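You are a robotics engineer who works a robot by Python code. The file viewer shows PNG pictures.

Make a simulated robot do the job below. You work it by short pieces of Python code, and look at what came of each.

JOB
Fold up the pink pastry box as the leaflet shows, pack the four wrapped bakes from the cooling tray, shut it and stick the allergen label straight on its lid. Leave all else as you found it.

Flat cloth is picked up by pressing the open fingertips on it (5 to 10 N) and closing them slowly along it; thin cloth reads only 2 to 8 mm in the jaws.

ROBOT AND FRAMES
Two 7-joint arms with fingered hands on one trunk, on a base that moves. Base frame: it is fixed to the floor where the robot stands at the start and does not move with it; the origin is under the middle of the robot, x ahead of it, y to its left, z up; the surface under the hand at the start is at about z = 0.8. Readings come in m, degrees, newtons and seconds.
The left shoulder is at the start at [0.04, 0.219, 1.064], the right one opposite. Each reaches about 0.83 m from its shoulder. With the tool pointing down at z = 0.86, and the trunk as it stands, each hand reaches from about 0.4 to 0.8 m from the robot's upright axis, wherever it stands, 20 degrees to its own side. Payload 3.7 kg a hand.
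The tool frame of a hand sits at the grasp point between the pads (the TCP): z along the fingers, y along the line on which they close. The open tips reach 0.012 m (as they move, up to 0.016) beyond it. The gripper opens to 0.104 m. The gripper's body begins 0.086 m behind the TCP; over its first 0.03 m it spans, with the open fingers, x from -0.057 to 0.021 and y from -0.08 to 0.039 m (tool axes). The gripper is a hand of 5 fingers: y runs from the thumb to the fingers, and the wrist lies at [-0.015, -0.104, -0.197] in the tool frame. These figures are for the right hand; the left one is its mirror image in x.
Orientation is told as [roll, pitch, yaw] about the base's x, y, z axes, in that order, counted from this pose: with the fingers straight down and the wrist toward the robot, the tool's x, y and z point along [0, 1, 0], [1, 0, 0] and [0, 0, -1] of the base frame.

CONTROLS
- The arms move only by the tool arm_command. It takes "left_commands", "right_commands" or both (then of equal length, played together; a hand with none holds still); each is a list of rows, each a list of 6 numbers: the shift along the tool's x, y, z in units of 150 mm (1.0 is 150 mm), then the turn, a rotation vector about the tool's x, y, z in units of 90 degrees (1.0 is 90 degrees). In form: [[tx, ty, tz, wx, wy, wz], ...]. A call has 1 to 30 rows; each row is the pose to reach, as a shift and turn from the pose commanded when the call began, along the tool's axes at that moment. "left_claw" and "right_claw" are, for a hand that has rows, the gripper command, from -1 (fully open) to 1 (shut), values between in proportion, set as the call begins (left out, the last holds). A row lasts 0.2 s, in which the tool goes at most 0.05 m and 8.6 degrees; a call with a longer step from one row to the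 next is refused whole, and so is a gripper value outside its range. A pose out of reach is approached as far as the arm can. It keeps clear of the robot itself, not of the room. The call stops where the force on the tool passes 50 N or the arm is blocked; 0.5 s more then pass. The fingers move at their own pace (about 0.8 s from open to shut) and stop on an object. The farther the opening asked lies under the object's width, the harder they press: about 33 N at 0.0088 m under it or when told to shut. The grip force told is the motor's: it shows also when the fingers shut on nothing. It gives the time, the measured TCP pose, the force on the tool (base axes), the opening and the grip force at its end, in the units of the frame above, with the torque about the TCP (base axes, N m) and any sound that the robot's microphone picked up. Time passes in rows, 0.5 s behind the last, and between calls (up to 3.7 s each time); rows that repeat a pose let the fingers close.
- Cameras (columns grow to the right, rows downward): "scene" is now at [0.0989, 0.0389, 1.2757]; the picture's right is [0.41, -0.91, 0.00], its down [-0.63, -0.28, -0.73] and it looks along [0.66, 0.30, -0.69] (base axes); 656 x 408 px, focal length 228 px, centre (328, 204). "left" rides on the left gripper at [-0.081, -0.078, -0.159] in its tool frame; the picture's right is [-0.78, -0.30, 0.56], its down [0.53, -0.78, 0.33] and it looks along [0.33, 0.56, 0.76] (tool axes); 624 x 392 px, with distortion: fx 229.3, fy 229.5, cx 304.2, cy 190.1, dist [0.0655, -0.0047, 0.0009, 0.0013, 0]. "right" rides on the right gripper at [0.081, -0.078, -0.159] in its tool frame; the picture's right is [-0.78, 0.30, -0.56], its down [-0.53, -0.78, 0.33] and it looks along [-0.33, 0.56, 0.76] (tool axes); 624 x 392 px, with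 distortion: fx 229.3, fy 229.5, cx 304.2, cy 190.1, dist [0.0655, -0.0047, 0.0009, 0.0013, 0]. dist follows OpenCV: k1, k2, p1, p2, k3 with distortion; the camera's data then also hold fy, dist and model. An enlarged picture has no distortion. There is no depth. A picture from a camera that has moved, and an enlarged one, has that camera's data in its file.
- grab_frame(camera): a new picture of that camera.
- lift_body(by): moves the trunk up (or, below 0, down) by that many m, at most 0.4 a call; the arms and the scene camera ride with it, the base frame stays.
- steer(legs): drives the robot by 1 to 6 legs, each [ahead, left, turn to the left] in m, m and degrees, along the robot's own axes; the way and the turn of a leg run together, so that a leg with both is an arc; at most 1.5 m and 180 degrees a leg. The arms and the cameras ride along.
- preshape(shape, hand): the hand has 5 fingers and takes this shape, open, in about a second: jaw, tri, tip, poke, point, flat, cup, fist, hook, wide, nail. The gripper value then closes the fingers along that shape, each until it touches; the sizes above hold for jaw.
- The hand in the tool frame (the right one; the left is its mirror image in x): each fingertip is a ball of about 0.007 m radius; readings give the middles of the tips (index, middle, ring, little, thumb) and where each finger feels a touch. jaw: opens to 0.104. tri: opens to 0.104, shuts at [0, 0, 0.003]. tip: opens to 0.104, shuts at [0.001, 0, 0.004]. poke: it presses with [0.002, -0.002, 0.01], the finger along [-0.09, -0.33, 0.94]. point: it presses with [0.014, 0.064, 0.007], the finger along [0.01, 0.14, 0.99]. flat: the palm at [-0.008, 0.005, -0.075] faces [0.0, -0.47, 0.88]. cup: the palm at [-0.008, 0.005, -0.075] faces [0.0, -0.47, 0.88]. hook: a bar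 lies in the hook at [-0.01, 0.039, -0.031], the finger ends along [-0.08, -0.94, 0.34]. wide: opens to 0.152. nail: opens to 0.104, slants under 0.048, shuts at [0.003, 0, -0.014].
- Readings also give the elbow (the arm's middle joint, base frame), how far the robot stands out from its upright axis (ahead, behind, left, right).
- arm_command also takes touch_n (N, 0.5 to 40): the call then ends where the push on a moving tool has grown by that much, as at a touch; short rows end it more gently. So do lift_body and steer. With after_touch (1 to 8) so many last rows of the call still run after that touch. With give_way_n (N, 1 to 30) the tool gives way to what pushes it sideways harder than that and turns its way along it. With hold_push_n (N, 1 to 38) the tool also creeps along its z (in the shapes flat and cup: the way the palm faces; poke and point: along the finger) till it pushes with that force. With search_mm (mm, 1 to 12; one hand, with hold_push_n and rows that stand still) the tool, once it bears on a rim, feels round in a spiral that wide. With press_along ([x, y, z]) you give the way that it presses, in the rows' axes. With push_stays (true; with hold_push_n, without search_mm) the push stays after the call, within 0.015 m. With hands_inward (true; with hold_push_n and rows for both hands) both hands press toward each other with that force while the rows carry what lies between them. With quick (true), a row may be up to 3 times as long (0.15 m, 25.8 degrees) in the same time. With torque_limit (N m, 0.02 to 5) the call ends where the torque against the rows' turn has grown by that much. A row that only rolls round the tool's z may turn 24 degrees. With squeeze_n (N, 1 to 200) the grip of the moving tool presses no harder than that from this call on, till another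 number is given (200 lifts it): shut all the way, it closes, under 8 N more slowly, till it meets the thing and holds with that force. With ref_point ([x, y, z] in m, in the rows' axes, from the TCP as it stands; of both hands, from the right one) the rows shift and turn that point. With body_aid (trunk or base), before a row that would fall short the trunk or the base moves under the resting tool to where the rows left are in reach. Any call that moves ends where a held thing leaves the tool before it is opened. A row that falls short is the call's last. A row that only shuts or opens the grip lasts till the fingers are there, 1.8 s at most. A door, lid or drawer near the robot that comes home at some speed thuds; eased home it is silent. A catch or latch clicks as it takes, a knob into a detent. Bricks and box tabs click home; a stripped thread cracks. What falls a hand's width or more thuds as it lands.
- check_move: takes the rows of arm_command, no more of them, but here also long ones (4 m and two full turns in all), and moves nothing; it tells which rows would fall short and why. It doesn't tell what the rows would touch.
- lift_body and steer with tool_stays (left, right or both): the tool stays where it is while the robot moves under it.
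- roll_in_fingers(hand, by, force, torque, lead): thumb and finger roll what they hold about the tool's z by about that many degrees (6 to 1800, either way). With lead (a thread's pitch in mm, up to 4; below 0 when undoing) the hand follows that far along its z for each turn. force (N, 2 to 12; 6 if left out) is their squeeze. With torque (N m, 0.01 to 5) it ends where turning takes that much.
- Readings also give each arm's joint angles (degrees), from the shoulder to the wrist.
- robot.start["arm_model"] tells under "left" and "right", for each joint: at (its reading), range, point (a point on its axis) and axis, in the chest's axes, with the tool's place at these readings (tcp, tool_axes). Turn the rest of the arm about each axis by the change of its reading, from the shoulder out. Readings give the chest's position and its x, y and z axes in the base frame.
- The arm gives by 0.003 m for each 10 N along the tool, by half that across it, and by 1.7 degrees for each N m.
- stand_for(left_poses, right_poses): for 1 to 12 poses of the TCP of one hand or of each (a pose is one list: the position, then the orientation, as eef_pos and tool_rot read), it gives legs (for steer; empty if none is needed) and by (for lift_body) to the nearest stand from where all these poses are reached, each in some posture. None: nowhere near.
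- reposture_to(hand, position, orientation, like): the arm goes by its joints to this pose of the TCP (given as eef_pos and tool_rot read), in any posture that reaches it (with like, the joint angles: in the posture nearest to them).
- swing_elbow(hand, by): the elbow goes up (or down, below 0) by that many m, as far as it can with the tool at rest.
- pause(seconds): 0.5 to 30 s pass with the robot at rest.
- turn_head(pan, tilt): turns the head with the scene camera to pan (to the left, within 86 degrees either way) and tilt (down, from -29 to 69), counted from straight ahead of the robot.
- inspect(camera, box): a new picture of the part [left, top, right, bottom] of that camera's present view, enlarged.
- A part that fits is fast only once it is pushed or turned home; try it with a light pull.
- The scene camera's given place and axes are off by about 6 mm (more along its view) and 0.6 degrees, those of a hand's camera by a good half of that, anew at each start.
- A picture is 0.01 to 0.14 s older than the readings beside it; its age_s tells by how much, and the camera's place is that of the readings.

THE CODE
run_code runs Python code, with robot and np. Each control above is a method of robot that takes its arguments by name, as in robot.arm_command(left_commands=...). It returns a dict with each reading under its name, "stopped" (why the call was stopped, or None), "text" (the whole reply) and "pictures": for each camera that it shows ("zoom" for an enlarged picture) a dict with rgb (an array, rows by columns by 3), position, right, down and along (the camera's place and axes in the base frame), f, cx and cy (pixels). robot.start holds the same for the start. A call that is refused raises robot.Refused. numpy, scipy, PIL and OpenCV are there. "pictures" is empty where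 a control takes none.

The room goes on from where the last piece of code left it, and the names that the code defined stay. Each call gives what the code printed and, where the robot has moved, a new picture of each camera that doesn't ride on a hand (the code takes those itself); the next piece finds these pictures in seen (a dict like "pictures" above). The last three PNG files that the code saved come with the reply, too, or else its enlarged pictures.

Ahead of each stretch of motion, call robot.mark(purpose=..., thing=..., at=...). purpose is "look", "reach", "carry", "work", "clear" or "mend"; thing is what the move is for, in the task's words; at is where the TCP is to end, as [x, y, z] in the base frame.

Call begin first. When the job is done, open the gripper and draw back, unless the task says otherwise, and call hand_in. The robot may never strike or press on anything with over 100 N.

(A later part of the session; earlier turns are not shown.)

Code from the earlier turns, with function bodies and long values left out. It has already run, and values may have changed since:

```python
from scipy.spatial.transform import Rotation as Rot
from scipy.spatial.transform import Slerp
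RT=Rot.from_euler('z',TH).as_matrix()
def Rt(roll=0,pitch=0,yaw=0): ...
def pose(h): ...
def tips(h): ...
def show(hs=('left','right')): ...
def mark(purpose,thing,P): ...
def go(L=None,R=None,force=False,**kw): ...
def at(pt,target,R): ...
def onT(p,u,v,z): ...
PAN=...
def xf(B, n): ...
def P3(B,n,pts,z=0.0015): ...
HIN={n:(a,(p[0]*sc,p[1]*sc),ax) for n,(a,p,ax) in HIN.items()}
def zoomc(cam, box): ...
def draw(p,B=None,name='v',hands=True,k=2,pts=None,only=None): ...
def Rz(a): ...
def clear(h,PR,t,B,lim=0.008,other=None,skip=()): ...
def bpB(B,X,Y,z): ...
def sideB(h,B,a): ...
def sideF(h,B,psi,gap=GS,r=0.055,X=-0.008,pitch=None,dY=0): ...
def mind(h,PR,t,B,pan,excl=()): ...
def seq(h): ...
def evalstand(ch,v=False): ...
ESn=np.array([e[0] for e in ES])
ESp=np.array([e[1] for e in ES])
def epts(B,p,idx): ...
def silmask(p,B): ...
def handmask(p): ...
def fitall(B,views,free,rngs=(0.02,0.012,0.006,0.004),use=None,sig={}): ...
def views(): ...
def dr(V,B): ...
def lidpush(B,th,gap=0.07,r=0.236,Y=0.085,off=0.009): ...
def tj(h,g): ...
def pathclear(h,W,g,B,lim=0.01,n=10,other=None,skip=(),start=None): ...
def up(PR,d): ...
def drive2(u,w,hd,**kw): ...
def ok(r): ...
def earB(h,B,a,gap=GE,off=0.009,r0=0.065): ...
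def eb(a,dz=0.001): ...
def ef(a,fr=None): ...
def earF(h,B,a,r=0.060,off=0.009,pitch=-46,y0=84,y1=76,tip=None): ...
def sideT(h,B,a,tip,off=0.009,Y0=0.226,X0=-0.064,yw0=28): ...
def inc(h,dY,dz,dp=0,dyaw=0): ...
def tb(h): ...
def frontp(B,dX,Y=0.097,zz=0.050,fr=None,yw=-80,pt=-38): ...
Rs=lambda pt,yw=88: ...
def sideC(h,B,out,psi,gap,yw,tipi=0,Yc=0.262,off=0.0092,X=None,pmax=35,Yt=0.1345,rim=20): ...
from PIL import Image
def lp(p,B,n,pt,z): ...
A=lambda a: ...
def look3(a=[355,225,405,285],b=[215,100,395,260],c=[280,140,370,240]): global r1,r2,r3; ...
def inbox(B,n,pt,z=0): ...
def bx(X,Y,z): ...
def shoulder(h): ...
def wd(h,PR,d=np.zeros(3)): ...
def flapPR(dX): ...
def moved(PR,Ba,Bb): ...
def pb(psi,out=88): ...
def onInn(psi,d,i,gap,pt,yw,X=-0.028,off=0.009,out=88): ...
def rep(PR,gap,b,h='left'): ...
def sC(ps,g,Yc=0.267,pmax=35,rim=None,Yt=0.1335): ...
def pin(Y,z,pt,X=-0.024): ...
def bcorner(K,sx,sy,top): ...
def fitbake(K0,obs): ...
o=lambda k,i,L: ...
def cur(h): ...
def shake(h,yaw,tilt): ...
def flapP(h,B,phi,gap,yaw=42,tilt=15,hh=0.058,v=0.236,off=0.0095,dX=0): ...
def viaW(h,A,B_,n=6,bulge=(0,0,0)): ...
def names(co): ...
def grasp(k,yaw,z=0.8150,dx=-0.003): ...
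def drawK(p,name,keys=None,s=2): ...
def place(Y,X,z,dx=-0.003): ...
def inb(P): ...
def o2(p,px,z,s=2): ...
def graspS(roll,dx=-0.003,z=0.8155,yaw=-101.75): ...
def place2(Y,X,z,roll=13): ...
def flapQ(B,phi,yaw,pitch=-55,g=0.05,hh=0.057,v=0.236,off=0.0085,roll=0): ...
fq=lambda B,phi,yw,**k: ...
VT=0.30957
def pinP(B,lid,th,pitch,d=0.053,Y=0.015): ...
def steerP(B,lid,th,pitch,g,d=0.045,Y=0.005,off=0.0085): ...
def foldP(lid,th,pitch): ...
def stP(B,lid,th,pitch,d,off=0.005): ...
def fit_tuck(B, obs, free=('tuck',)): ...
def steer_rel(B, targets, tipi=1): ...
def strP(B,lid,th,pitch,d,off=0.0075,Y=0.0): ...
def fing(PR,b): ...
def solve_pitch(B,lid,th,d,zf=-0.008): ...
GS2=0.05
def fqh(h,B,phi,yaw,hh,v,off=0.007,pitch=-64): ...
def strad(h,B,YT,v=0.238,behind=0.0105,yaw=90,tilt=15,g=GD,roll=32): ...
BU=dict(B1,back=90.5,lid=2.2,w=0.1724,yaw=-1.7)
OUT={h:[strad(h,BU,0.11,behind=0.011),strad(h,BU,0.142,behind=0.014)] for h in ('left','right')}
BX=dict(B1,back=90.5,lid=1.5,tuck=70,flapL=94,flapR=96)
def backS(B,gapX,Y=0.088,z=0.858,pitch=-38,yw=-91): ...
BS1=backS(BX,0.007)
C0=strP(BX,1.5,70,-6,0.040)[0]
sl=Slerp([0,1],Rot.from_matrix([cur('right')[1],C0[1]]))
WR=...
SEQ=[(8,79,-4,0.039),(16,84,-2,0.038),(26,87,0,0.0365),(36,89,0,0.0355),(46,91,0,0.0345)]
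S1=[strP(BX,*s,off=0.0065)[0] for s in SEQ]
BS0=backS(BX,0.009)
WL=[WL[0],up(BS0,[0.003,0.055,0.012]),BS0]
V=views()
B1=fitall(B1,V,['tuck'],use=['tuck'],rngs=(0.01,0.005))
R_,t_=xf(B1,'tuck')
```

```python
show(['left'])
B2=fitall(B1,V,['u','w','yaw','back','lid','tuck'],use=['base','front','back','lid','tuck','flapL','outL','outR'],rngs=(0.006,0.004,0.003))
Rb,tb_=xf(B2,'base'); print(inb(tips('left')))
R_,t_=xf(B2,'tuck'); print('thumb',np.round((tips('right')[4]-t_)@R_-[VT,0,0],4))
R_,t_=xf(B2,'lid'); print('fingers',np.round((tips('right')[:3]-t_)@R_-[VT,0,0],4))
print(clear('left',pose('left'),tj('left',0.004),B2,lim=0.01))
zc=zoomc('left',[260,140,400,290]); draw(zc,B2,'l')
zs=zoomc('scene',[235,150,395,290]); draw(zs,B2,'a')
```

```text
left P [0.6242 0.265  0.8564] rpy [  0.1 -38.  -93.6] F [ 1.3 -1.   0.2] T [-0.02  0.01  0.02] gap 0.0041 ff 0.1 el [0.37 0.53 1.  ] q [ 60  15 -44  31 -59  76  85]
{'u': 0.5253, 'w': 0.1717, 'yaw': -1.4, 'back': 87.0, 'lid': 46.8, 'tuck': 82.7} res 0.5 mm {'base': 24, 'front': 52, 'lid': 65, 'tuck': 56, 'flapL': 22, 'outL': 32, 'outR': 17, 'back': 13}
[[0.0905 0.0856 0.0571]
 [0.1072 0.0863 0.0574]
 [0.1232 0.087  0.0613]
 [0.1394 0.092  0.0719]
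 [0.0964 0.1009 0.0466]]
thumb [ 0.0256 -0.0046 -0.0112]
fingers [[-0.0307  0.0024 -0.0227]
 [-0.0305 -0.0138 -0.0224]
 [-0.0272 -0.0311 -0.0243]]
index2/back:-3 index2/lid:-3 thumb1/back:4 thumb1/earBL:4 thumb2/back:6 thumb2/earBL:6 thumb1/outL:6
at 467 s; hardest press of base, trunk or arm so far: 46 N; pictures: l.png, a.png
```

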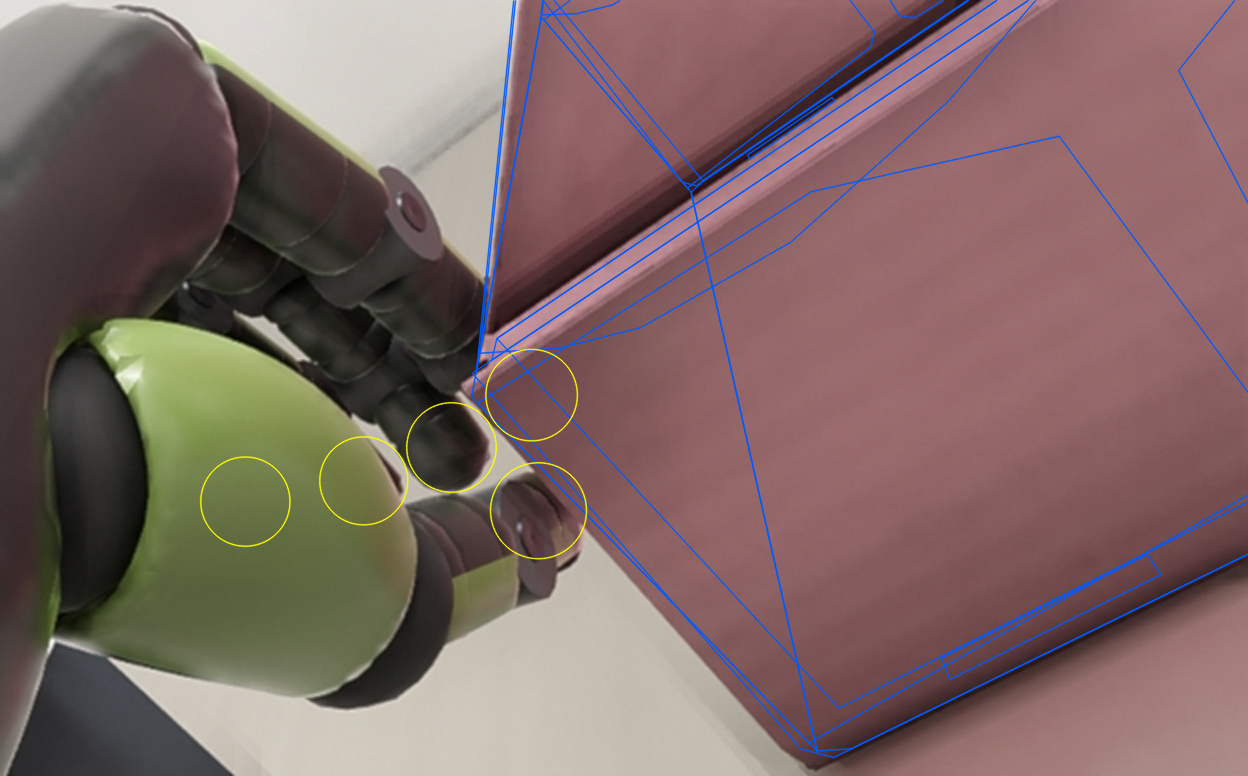

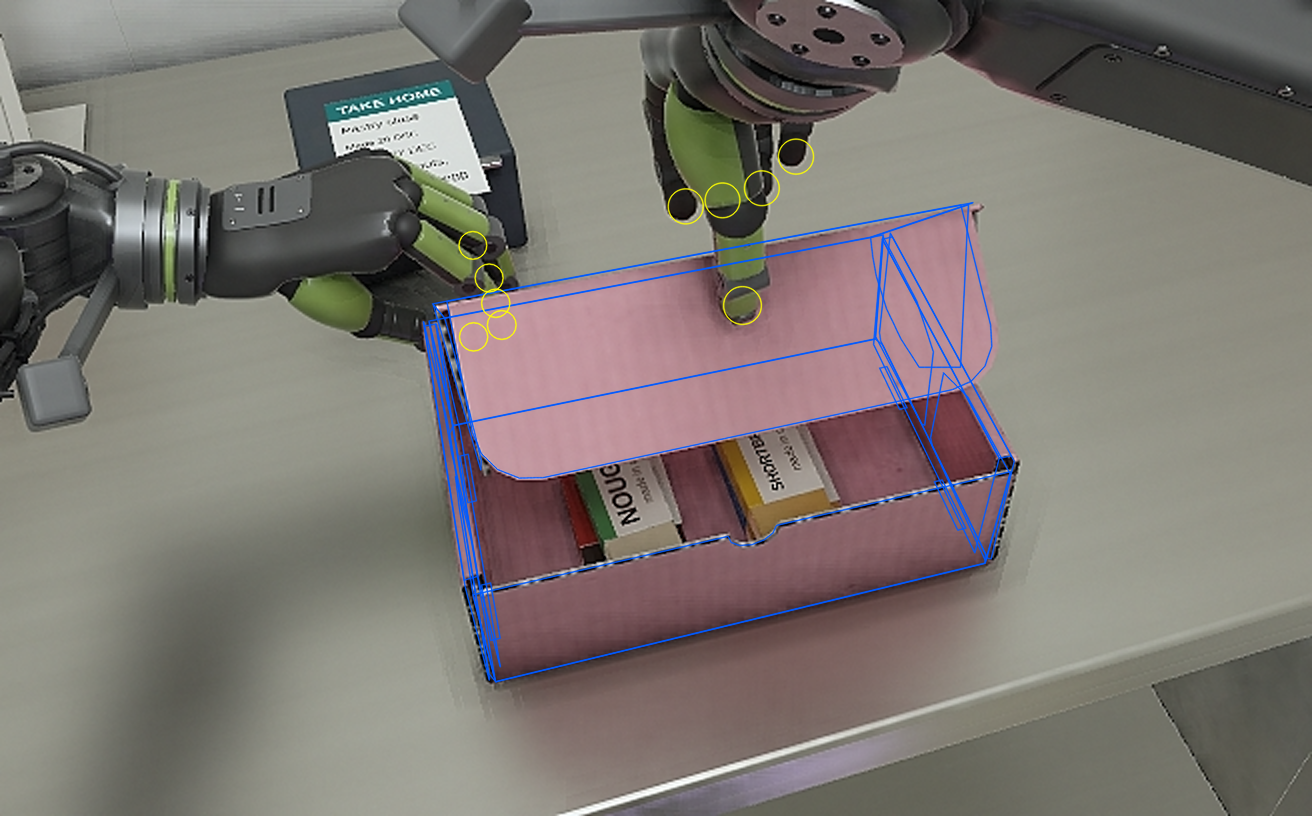

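```python
if not globals().get('LIDFIX'):
    par,p_,ax_=HIN['tuck']; HIN['tuck']=(par,(p_[0]+0.003,p_[1]),ax_); VT=VT+0.003
    for n_,th_ in (('lid',0.30),('tuck',0)):
        A_=np.array(PAN[n_],float); A_[(A_[:,0]>th_)&(A_[:,0]<0.32),0]+=0.003; PAN[n_]=A_
    m_=(ESn=='lid')&(ESp[:,0]>0.309); ESp[m_,0]+=0.003; LIDFIX=True
B2=fitall(B2,V,['u','w','yaw','back','lid','tuck'],use=['base','front','back','lid','tuck','flapL','outL','outR'],rngs=(0.006,0.004,0.003))
BX=dict(B2)
R_,t_=xf(BX,'tuck'); f0=(tips('right')[4]-t_)@R_-[VT,0,0]; print('thumb',np.round(f0,4))
tS=tj('right',0.05); d0=f0[0]
p1=solve_pitch(BX,50,81,d0); W1,b=strP(BX,50,81,p1,d0,off=-f0[2]-0.001,Y=-0.002); print(p1,np.round(W1[0],4),fing(W1,b))
tS=tj('right',0.074)
for lid,th,d in ((51,69,0.047),(54,80,0.046),(58,92,0.045),(62,99,0.044),(66,100,0.044),(72,99,0.044),(78,96,0.044)):
    p2=solve_pitch(BX,lid,th,d); PR,b=strP(BX,lid,th,p2,d); print(lid,th,round(p2,1),np.round(PR[0],4),fing(PR,b)[1],inbox(b,'tuck',(VT+0.072,0),-0.0014),clear('right',PR,tS,b,lim=0.006,other=('left',pose('left'),tj('left',0.004))))
print(inbox(BX,'front',(-0.1565,0.05),0.0014))
go(R=[W1,strP(BX,51,69,solve_pitch(BX,51,69,0.047),0.047)[0],PR],check=True)
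```

```text
{'u': 0.5253, 'w': 0.1718, 'yaw': -1.4, 'back': 87.2, 'lid': 46.3, 'tuck': 82.2} res 0.5 mm {'base': 25, 'front': 51, 'lid': 64, 'tuck': 44, 'flapL': 24, 'outL': 32, 'outR': 17, 'back': 13}
thumb [ 0.0257 -0.0046 -0.0077]
11.799999999999999 [0.5021 0.1704 0.9693] [[-0.0456, -0.0083], [-0.0459, -0.0079], [-0.0447, -0.0118]]
51 69 7.1 [0.4915 0.1726 0.964 ] [-0.0504, -0.008] [[-0.0982  0.      0.149 ]] middle2/lid:-1 thumb2/tuck:-1 index2/lid:0 ring2/lid:3
54 80 1.9 [0.492  0.1726 0.952 ] [-0.0569, -0.008] [[-0.0939 -0.      0.128 ]] middle2/lid:-1 thumb2/tuck:-1 index2/lid:0 ring2/lid:3
58 92 -3.0 [0.4941 0.1726 0.938 ] [-0.0654, -0.008] [[-0.0855 -0.      0.1059]] thumb2/tuck:-2 middle2/lid:-1 index2/lid:0 ring2/lid:3
62 99 -6.6 [0.4952 0.1726 0.9273] [-0.0713, -0.008] [[-0.0793 -0.      0.0901]] thumb2/tuck:-2 middle2/lid:-1 index2/lid:0 ring2/lid:3
66 100 -10.6 [0.4927 0.1726 0.9189] [-0.0721, -0.008] [[-0.0786 -0.      0.0784]] middle2/lid:-1 thumb2/tuck:-1 index2/lid:0 ring2/lid:3
72 99 -16.6 [0.4883 0.1727 0.9069] [-0.0713, -0.008] [[-0.0792 -0.      0.0617]] middle2/lid:-1 thumb2/tuck:-1 index2/lid:0 ring2/lid:3
78 96 -22.5 [0.4837 0.1728 0.8948] [-0.069, -0.008] [[-0.0805 -0.      0.0453]] thumb2/front:-1 middle2/lid:-1 thumb2/tuck:-1 index2/lid:0 ring2/lid:3
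[[-0.0818  0.05    0.0769]]
7 every row is in reach
right fingertips at the last pose, as now bent (base frame): [[0.441, 0.325, 0.905], [0.445, 0.308, 0.905], [0.448, 0.291, 0.909], [0.45, 0.276, 0.921], [0.386, 0.301, 0.882]]
at 467 s; hardest press of base, trunk or arm so far: 46 N; pictures: scene
```

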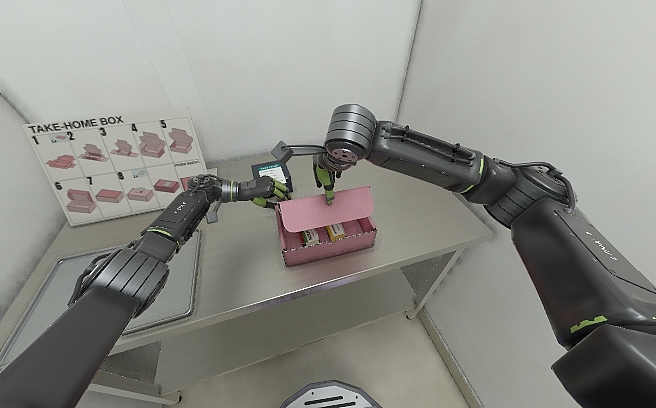

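```python
mark('work','tuck of the lid',W1[0])
ok(go(R=[W1],step=0.01,rstep=4,quiet=True))
GS2=0.074; tS=tj('right',GS2)
def SP(B,lid,th,d,zf=-0.0085,off=0.0075): return strP(B,lid,th,solve_pitch(B,lid,th,d,zf),d,off=off)[0]
ok(go(R=[SP(BX,51.5,70,0.046,zf=-0.0075)],rg=GS2,step=0.008,rstep=3))
ok(go(R=[SP(BX,54,80,0.0455),SP(BX,58,92,0.045,zf=-0.009,off=0.0065)],step=0.007,rstep=3))
V=views()
B1=fitall(dict(BX,lid=58,tuck=91),V,['u','w','yaw','back','lid','tuck'],use=['base','front','back','lid','tuck','flapL','outL','outR'],rngs=(0.01,0.005,0.003))
def rep2(B):
    R_,t_=xf(B,'tuck'); print('thumb',np.round((tips('right')[4]-t_)@R_-[VT,0,0],4),'tip',inbox(B,'tuck',(VT+0.072,0),-0.0014))
    R_,t_=xf(B,'lid'); print('fingers',np.round((tips('right')[1]-t_)@R_-[VT,0,0],4)); show(['left'])
rep2(B1); dr(V,B1)
```

```text
stopped: None {'left_touch': [[-0.0154, 0.0183, -0.0128], None, None, None, None], 'right_touch': [None, None, None, None, [0.0002, -0.0275, 0.006]]}
stopped: None {'right_touch': [[0.0055, 0.041, 0.0093], [-0.0107, 0.0428, 0.0116], None, None, [0.0012, -0.0442, 0.0072]]}
right P [0.4908 0.1719 0.9637] rpy [ 0.5  7.1 -1.1] F [ 1.1 -0.5  1.2] T [-0.03 -0.06  0.  ] gap 0.0757 ff 4.9 el [ 0.28 -0.09  1.09] q [ 78  27 -70 105  55 -93  62]
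stopped: stopped in row 4 (right hand): the held thing left the tool; the commanded pose is now the measured one {'right_touch': [None, None, None, None, [-0.0002, -0.0419, 0.0056]]}
right P [0.4952 0.1738 0.9403] rpy [-0.5 -3.3 -1.2] F [-1.7  0.1  1.8] T [ 0.01  0.11 -0.01] gap 0.0751 ff 0.0 el [ 0.26 -0.1   1.07] q [ 73  30 -73 113  41 -89  67]
Traceback (most recent call last):
  File "code267", line 7, in <module>
    ok(go(R=[SP(BX,54,80,0.0455),SP(BX,58,92,0.045,zf=-0.009,off=0.0065)],step=0.007,rstep=3))
    ~~^^^^^^^^^^^^^^^^^^^^^^^^^^^^^^^^^^^^^^^^^^^^^^^^^^^^^^^^^^^^^^^^^^^^^^^^^^^^^^^^^^^^^^^^
  File "code89", line 2, in ok
    if r.get('stopped'): raise Exception('stopped: '+str(r['stopped']))
                         ^^^^^^^^^^^^^^^^^^^^^^^^^^^^^^^^^^^^^^^^^^^^^^
Exception: stopped: stopped in row 4 (right hand): the held thing left the tool; the commanded pose is now the measured one
at 471 s; hardest press of base, trunk or arm so far: 46 N; pictures: scene
```

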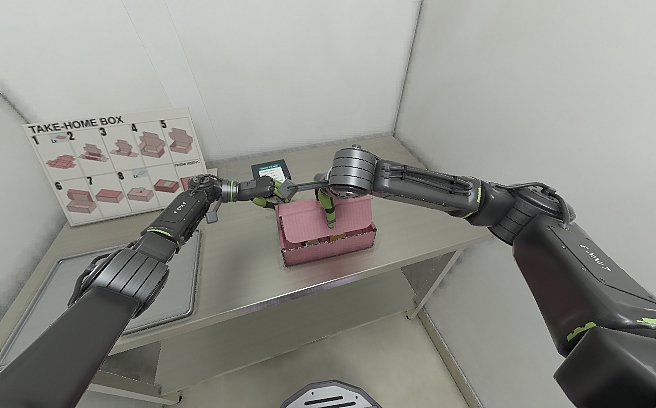

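```python
def rep2(B):
    R_,t_=xf(B,'tuck'); print('thumb',np.round((tips('right')[4]-t_)@R_-[VT,0,0],4),'tip',inbox(B,'tuck',(VT+0.072,0),-0.0014))
    R_,t_=xf(B,'lid'); print('fingers',np.round((tips('right')[1]-t_)@R_-[VT,0,0],4)); show(['left'])
V=views()
B1=fitall(dict(BX,lid=58,tuck=89),V,['u','w','yaw','back','lid','tuck'],use=['base','front','back','lid','tuck','flapL','outL','outR'],rngs=(0.01,0.005,0.003))
rep2(B1); dr(V,B1)
```

```text
{'u': 0.5264, 'w': 0.1727, 'yaw': -2.1, 'back': 88.6, 'lid': 57.3, 'tuck': 92.0} res 0.7 mm {'base': 14, 'front': 44, 'back': 37, 'lid': 74, 'tuck': 23, 'outL': 44, 'outR': 15, 'flapL': 10}
thumb [ 0.0418 -0.0013 -0.0093] tip [[-0.0876  0.      0.104 ]]
fingers [-0.0657 -0.0098 -0.0117]
left P [0.6242 0.265  0.8564] rpy [  0.1 -38.  -93.6] F [ 0.2 -0.3 -1. ] T [0.03 0.   0.02] gap 0.0043 ff 0.1 el [0.37 0.54 1.  ] q [ 60  15 -44  31 -59  76  85]
at 471 s; hardest press of base, trunk or arm so far: 46 N; pictures: a.png, l.png, r.png
```

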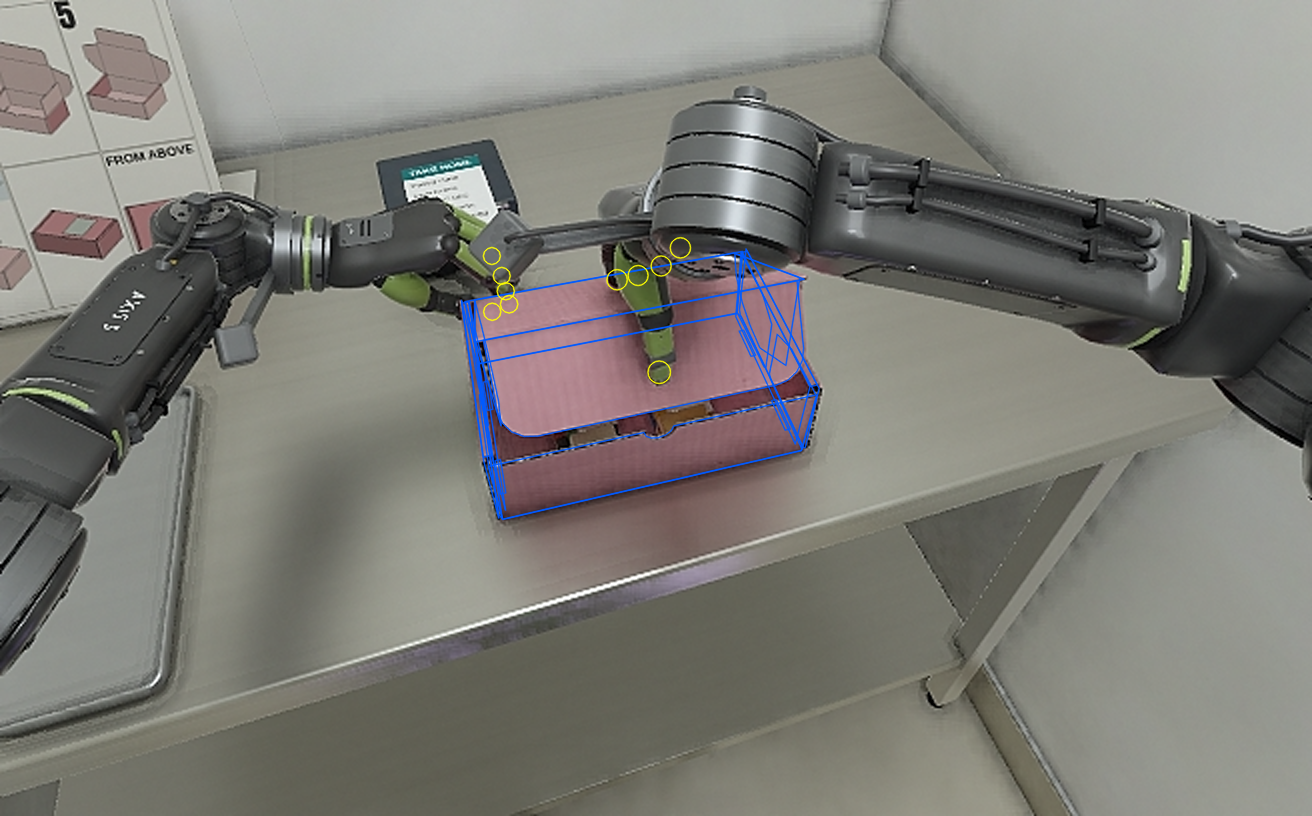

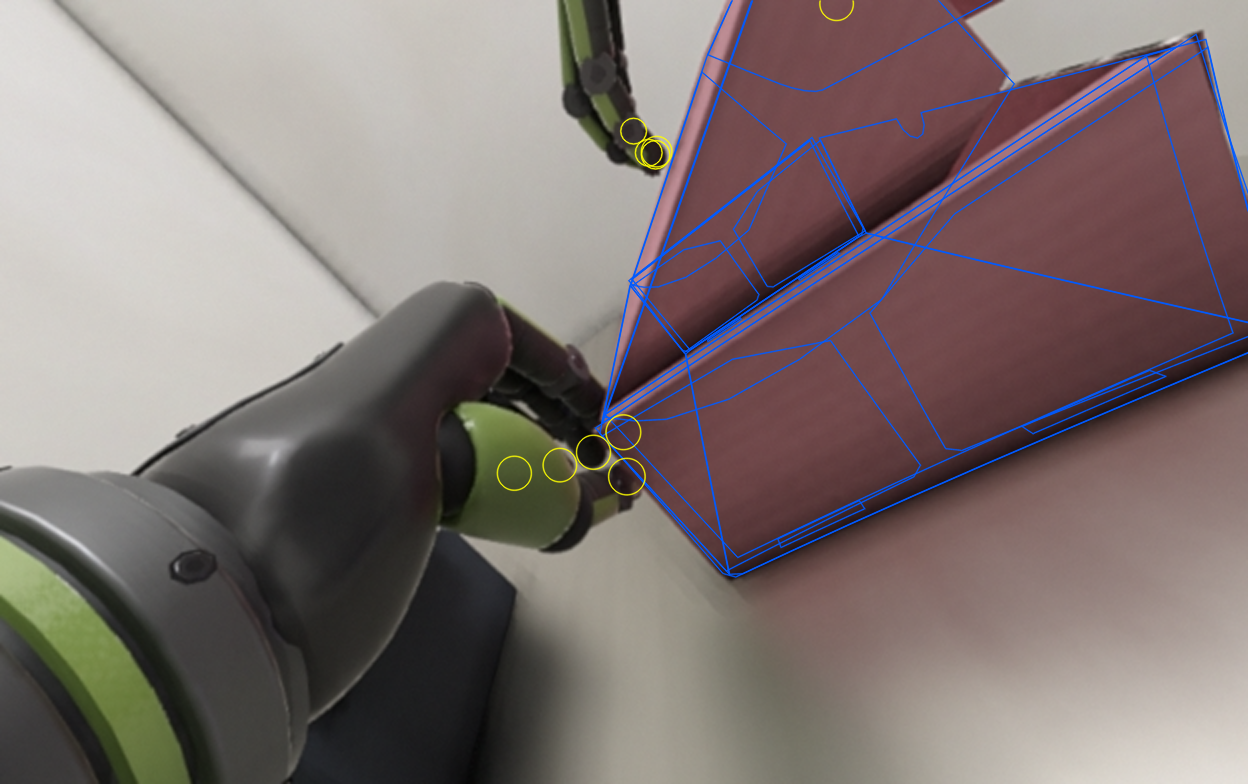

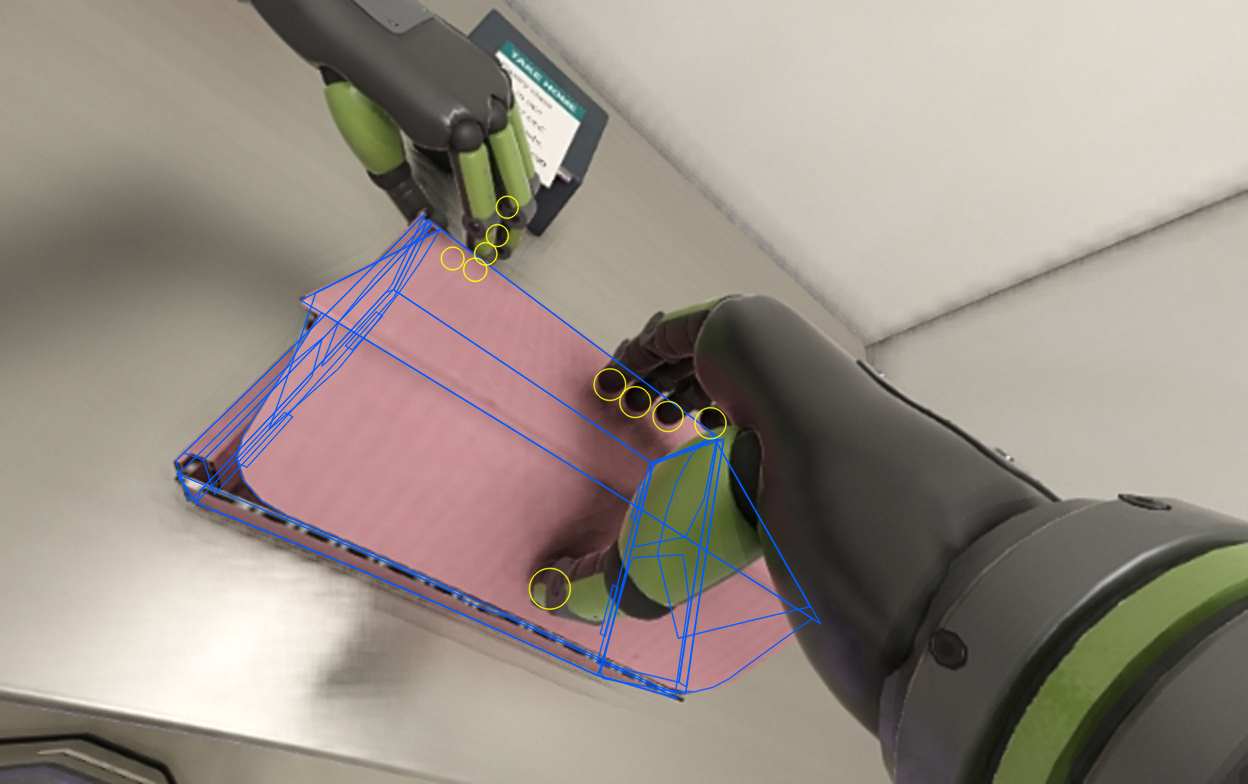

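```python
BX=dict(B1,tuck=91.3)
ST=steer_rel(BX,[(59.5,97,-5.5),(62.3,101.5,-8)],tipi=4)
for w in ST: print(np.round(w[0],4))
ok(go(R=ST,step=0.005,rstep=3))
V=views()
B1=fitall(dict(BX,lid=62.3,tuck=100),V,['u','w','yaw','back','lid','tuck'],use=['base','front','back','lid','tuck','flapL','outL','outR'],rngs=(0.008,0.005,0.003))
rep2(B1); dr(V,B1)
zr=zoomc('right',[80,195,260,330]); Image.fromarray(zr['rgb']).resize((1248,784),Image.LANCZOS).save('r.png')
zl=zoomc('left',[440,0,624,115]); Image.fromarray(zl['rgb']).resize((1248,784),Image.LANCZOS).save('l.png')
```

```text
[0.4969 0.1729 0.9329]
[0.4973 0.1729 0.9259]
stopped: None {'left_touch': [[-0.0139, 0.0174, -0.0126], None, None, None, None], 'right_touch': [None, None, None, None, [-0.0002, -0.0403, 0.0071]]}
right P [0.4976 0.1707 0.9276] rpy [ 0.1 -7.9 -2.2] F [-3.3  0.3  2.8] T [ 0.03  0.12 -0.02] gap 0.0752 ff 0.0 el [ 0.26 -0.11  1.06] q [ 70  31 -75 115  34 -86  71]
{'u': 0.5297, 'w': 0.1719, 'yaw': -1.3, 'back': 88.2, 'lid': 62.9, 'tuck': 97.1} res 0.8 mm {'base': 9, 'front': 46, 'outL': 46, 'outR': 14, 'back': 35, 'lid': 73, 'tuck': 23, 'flapL': 6}
thumb [ 0.0412 -0.0013 -0.0075] tip [[-0.083   0.      0.0859]]
fingers [-0.0702 -0.013  -0.011 ]
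left P [0.6243 0.2655 0.8563] rpy [  0.  -38.  -93.5] F [ 1.5  0.6 -0.7] T [-0.    0.03  0.  ] gap 0.0048 ff 0.1 el [0.37 0.53 1.01] q [ 60  15 -44  30 -59  76  85]
at 472 s; hardest press of base, trunk or arm so far: 46 N; pictures: scene, a.png, r.png, l.png
```

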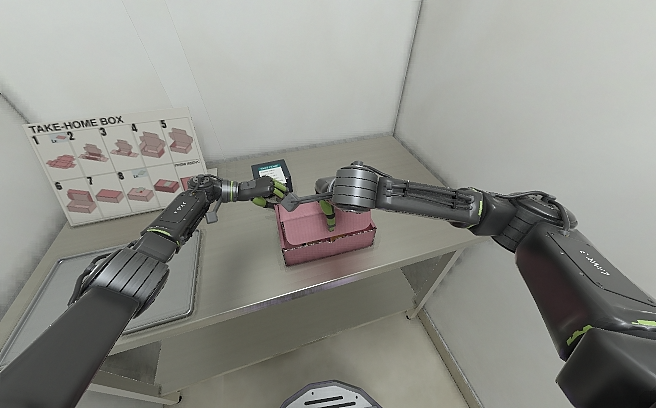

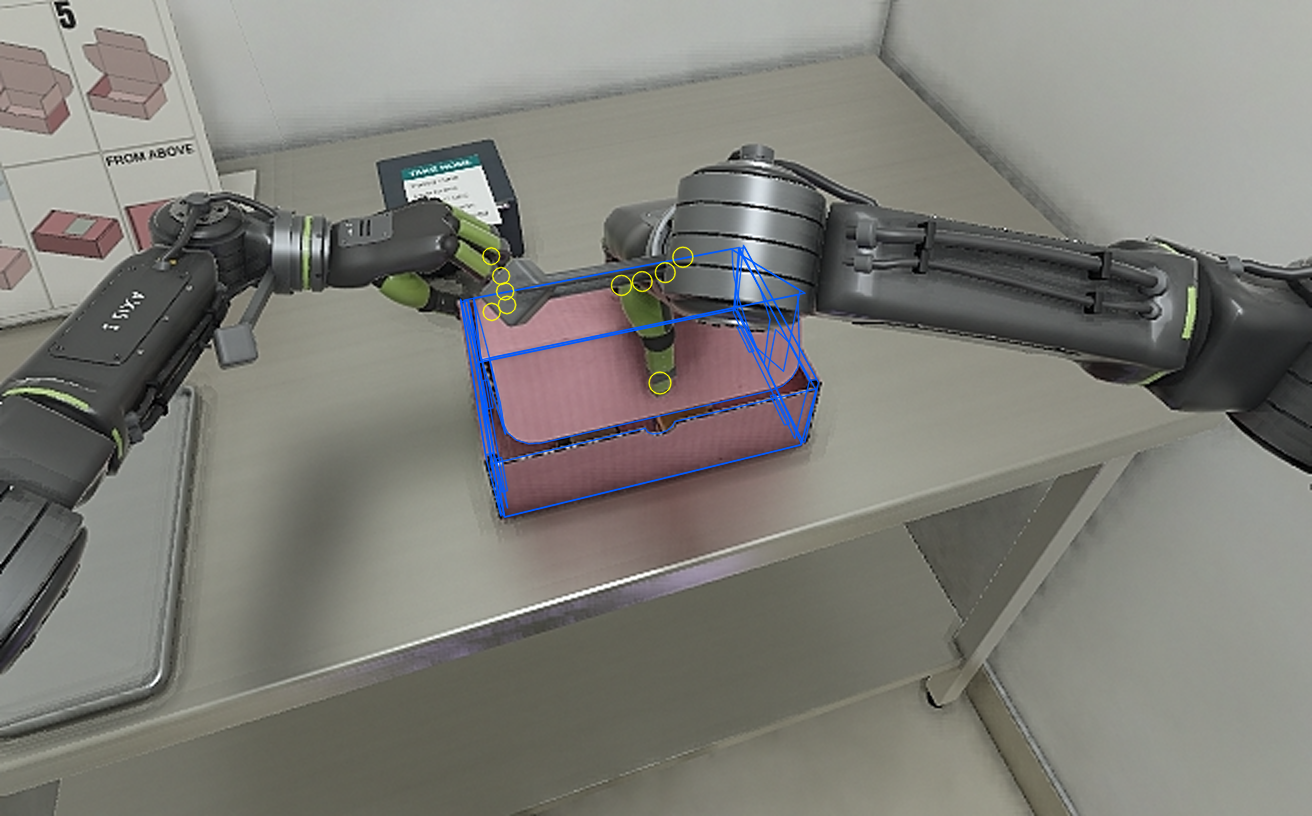

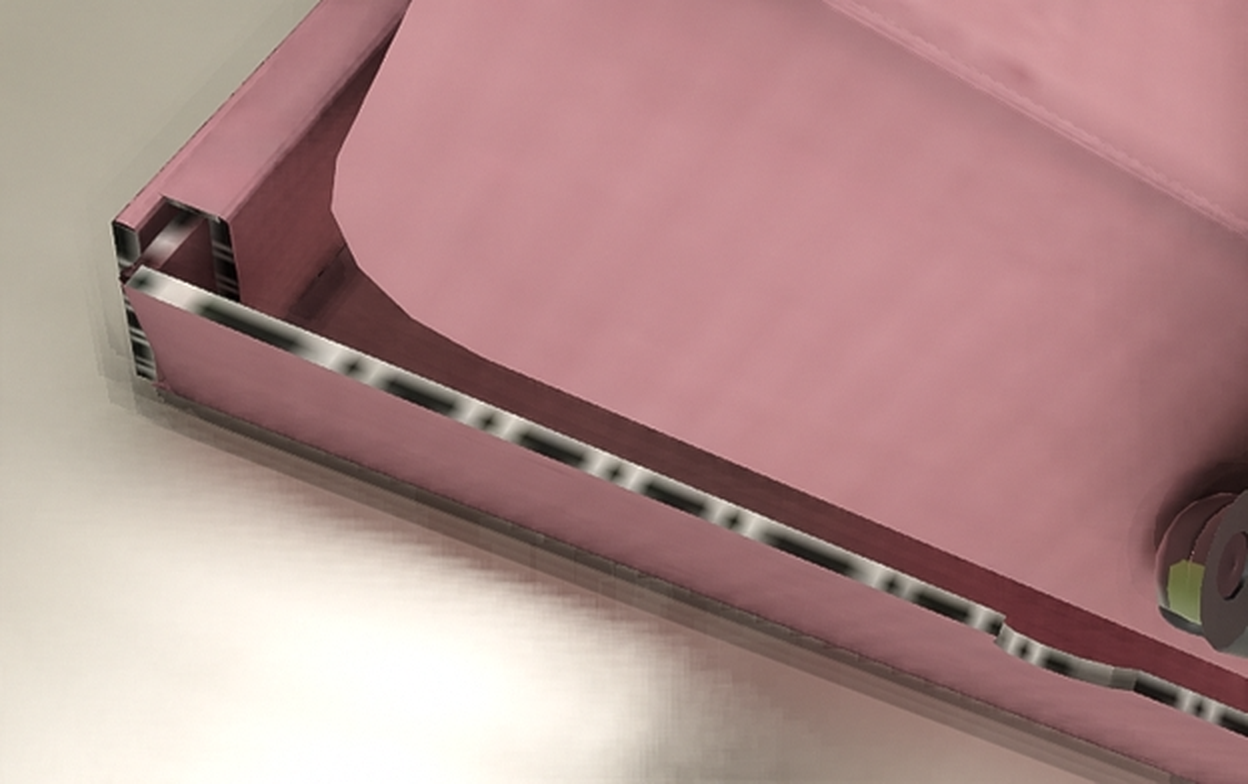

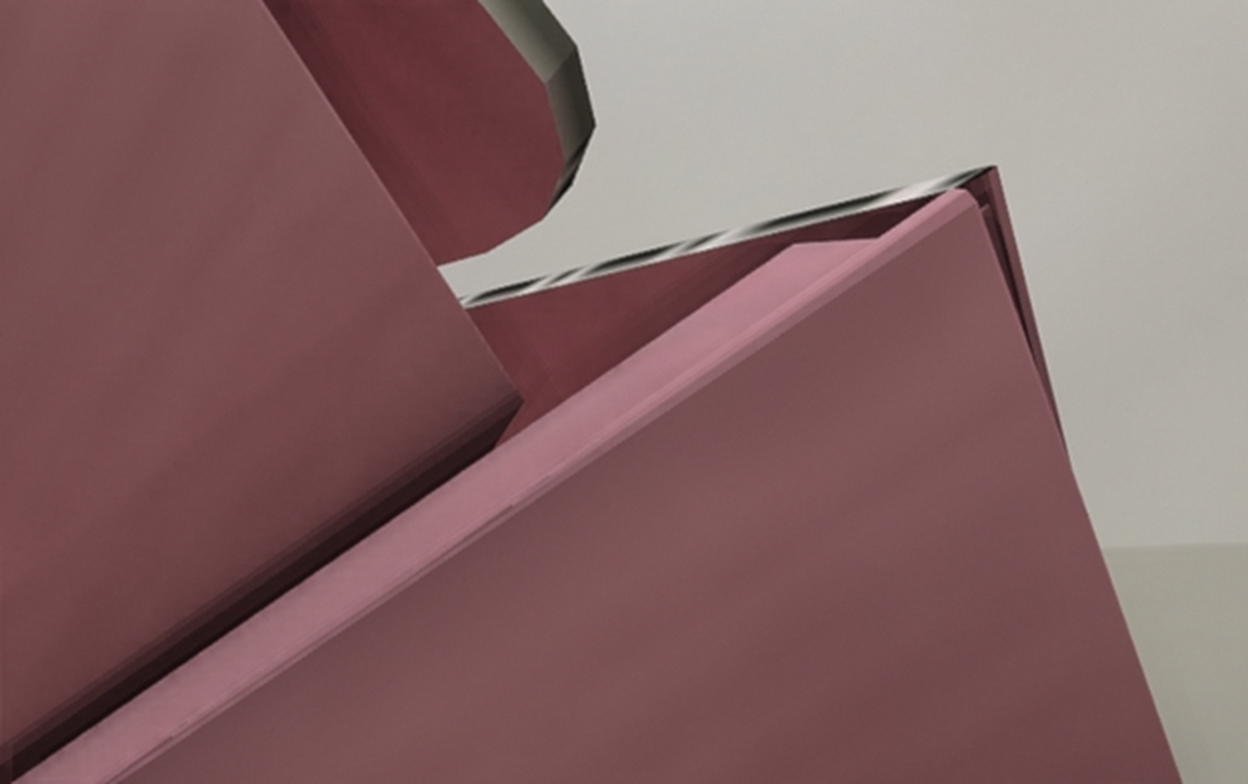

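```python
Rb,tb_=xf(B1,'base')
def ang(p,px):
    h_,w_=p['rgb'].shape[:2]; u_=(px[0]+0.5)*w_/1248-0.5; v_=(px[1]+0.5)*h_/784-0.5
    c=(RT.T@p['position']-tb_)@Rb; q=(onT(p,u_,v_,0.70)-tb_)@Rb-c; return c[[0,2]],q[[0,2]]/np.linalg.norm(q[[0,2]])
def cross2(a,b):
    s=np.linalg.solve(np.c_[a[1],-b[1]],b[0]-a[0]); return a[0]+s[0]*a[1]
wall=cross2(ang(zr,(700,489)),ang(zl,(520,297))); tip=cross2(ang(zr,(720,452)),ang(zl,(465,258)))
print(np.round(wall,4),np.round(tip,4),np.round((tip-wall)*1000,1),ang(zr,(700,489)),ang(zl,(520,297)))
```

```text
[-0.0827  0.0778] [-0.0794  0.0842] [3.3 6.4] (array([-0.128,  0.277]), array([ 0.2215, -0.9752])) (array([0.0211, 0.1295]), array([-0.8951, -0.4458]))
at 472 s; hardest press of base, trunk or arm so far: 46 N; pictures: none, as the robot has not moved
```

```python
BX=dict(B1)
ST=steer_rel(BX,[(66.5,97.6,-11.5),(70,97,-14.5),(75,93,-18)],tipi=4)
mark('work','lid of the box',ST[-1][0])
r=go(R=ST,step=0.006,rstep=3)
V=views()
B1=fitall(dict(BX,lid=75,tuck=93),V,['u','w','yaw','back','lid'],use=['base','front','back','lid','flapL','outL','outR'],rngs=(0.008,0.005,0.003))
rep2(B1); dr(V,B1)
```

```text
stopped: None {'left_touch': [[-0.0139, 0.0189, -0.0126], None, None, None, None], 'right_touch': [[0.0061, 0.0408, 0.009], [-0.0108, 0.0424, 0.0098], None, None, [0.0001, -0.0387, 0.0063]]}
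right P [0.4872 0.1717 0.8996] rpy [  0.1 -18.4  -0.9] F [-1.3 -0.5  1.8] T [-0.01  0.04  0.05] gap 0.0743 ff 0.1 el [ 0.23 -0.12  1.03] q [ 64  34 -80 122  15 -83  76]
{'u': 0.5311, 'w': 0.1715, 'yaw': -1.0, 'back': 88.6, 'lid': 74.0} res 0.7 mm {'base': 7, 'front': 29, 'back': 45, 'lid': 86, 'outL': 49, 'outR': 11, 'flapL': 2}
thumb [ 0.0454 -0.001  -0.0062] tip [[-0.0872 -0.      0.0539]]
fingers [-0.0692 -0.0114 -0.0067]
left P [0.6247 0.2651 0.8563] rpy [  0.  -38.  -93.5] F [1.3 0.8 0.4] T [-0.    0.02  0.01] gap 0.0055 ff 0.0 el [0.37 0.53 1.01] q [ 60  15 -44  31 -59  76  85]
at 474 s; hardest press of base, trunk or arm so far: 46 N; pictures: scene, a.png, l.png, r.png
```

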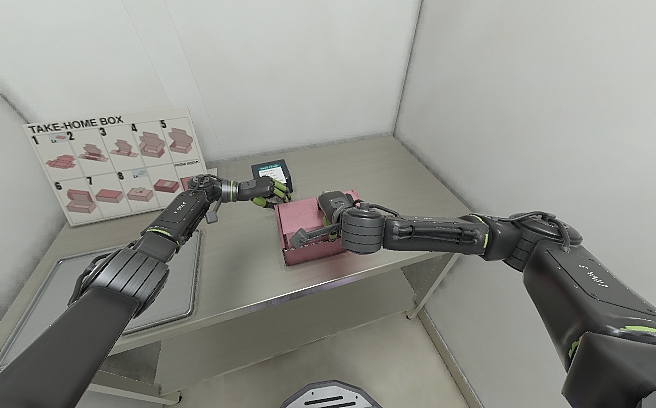

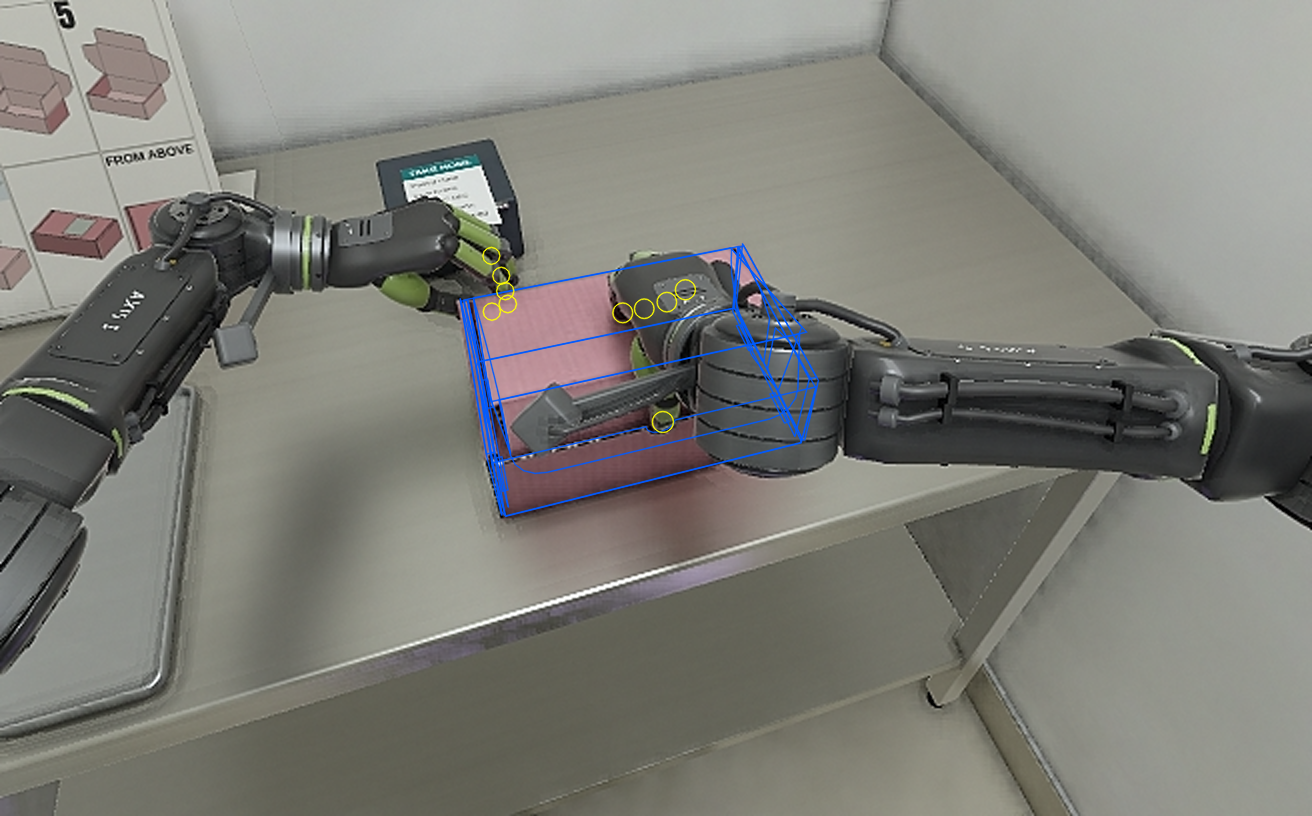

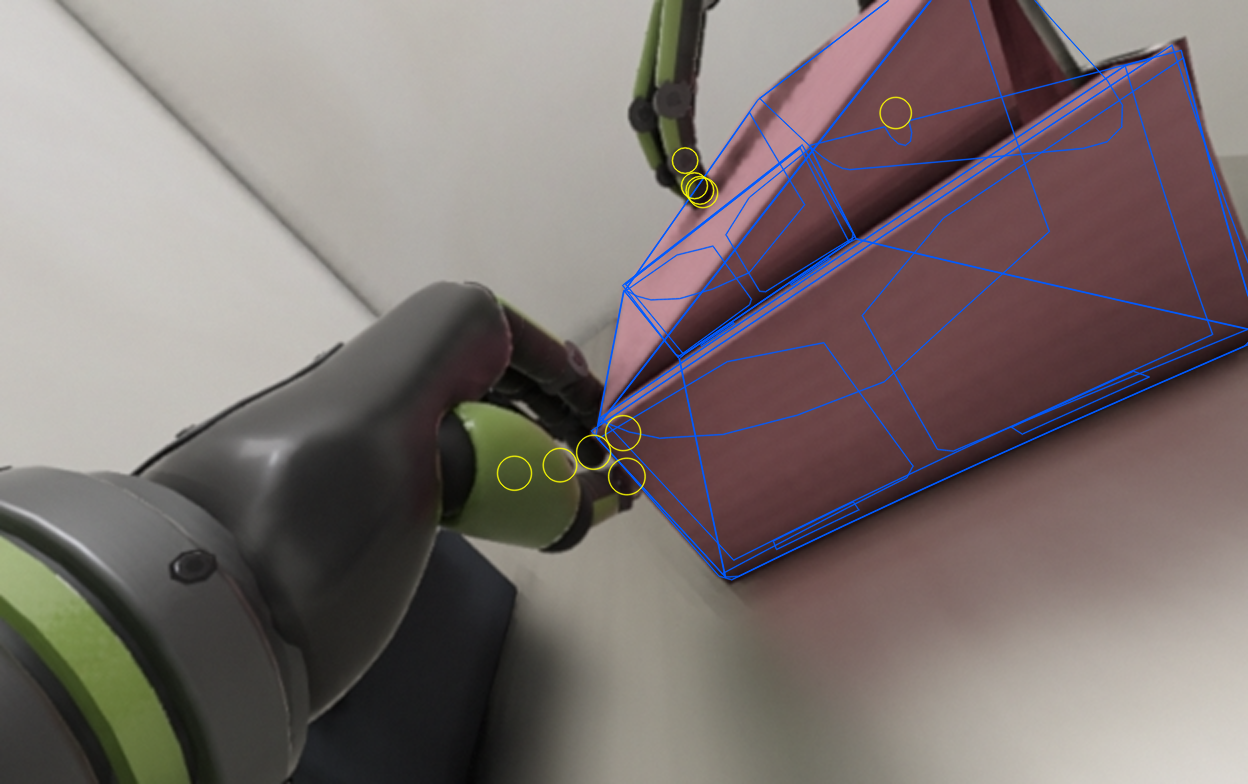

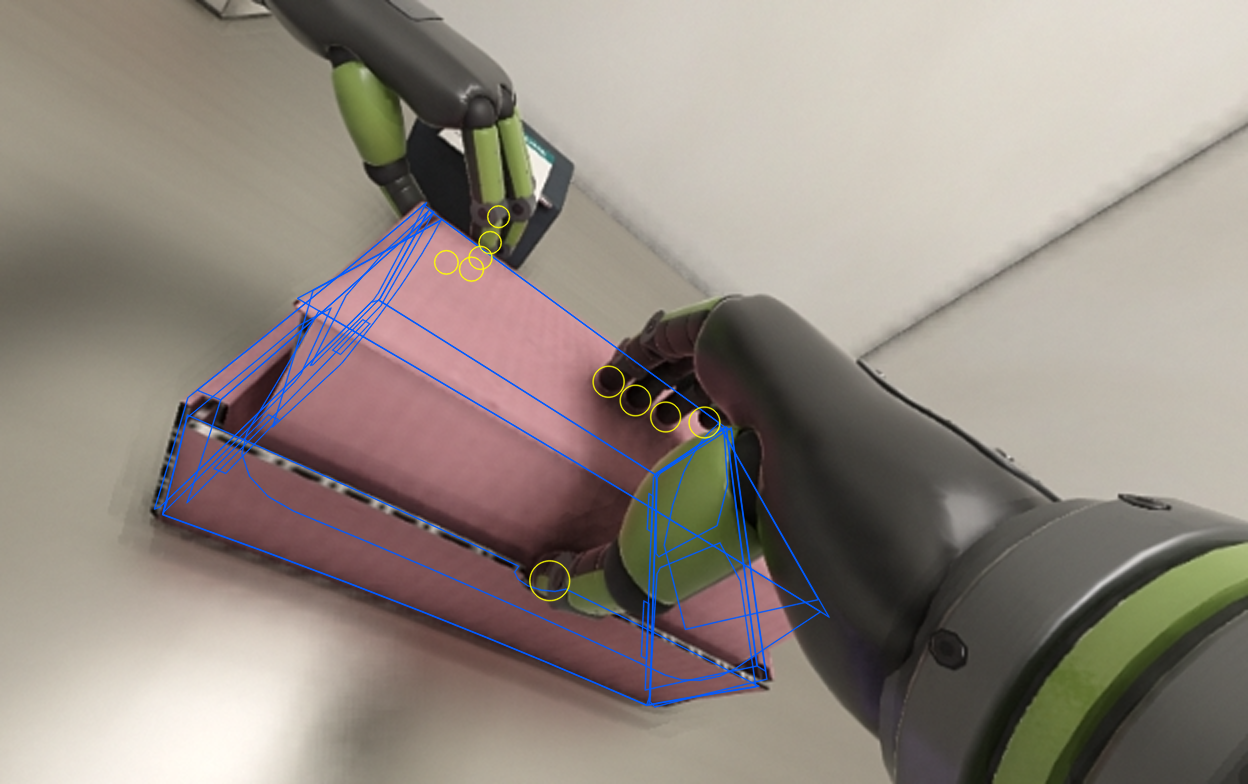

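```python
BX=dict(B1)
def lidP(B,lid,pitch,a,off=0.0068):
    b=dict(B,lid=lid); c=P3(b,'lid',(VT-a,-0.0114),-off)[0]
    return at(tS[1],c,Rz(B['yaw'])@Rt(0,pitch,0))
W=[lidP(BX,76.5,-12,0.065),lidP(BX,82,-5,0.064),lidP(BX,88,1,0.064)]
for w in W: print(np.round(w[0],4),inb(w[1]@tS[4]+w[0]))
mark('work','lid of the box',lidP(BX,92,2,0.064)[0])
r=go(R=W,step=0.006,rstep=4)
if not r.get('stopped'):
    r=go(R=[up(cur('right'),-0.014)],step=0.003,touch_n=8)
V=views()
B1=fitall(dict(BX,lid=92,tuck=88),V,['u','w','yaw','back','lid'],use=['base','front','back','lid','outL','outR'],rngs=(0.008,0.005,0.003))
rep2(B1); dr(V,B1)
```

```text
[0.482  0.172  0.9029] [-0.0912 -0.0012  0.0898]
[0.4782 0.1721 0.9   ] [-0.0961 -0.0013  0.0923]
[0.4766 0.1721 0.8951] [-0.0981 -0.0013  0.0921]
stopped: None {'right_touch': [None, [-0.0091, 0.0428, 0.0125], None, None, None]}
right P [0.4783 0.1743 0.8971] rpy [ 0.1  0.9 -1.4] F [ 0.9 -0.4  0.6] T [ 0.01 -0.09 -0.03] gap 0.0748 ff 0.1 el [ 0.25 -0.1   1.05] q [ 69  30 -75 113  41 -88  68]
stopped: stopped in row 5 (right hand): the force on the tool changed by as much as was asked; the commanded pose now lies on the row's line, as far along as the tool got {'right_touch': [None, [-0.0077, 0.0444, 0.0127], None, None, None]}
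right P [0.4781 0.1732 0.8915] rpy [-0.2  0.5 -1.3] F [-1.7 -0.3  1.7] T [-0.01 -0.13  0.  ] gap 0.0739 ff 0.0 el [ 0.25 -0.1   1.05] q [ 68  30 -75 113  39 -87  68]
{'u': 0.528, 'w': 0.1748, 'yaw': -0.1, 'back': 87.6, 'lid': 93.0} res 0.8 mm {'base': 15, 'front': 50, 'back': 43, 'lid': 50, 'outL': 52, 'outR': 23}
thumb [-0.0119 -0.0003 -0.0216] tip [[-0.0769 -0.      0.0026]]
fingers [-0.0669 -0.0134 -0.0101]
left P [0.624  0.2651 0.8565] rpy [  0.1 -38.  -93.6] F [0.8 1.2 0. ] T [ 0.01 -0.03  0.02] gap 0.0054 ff 0.2 el [0.37 0.53 1.  ] q [ 60  15 -44  31 -59  76  86]
at 477 s; hardest press of base, trunk or arm so far: 46 N; pictures: scene, a.png, l.png, r.png
```

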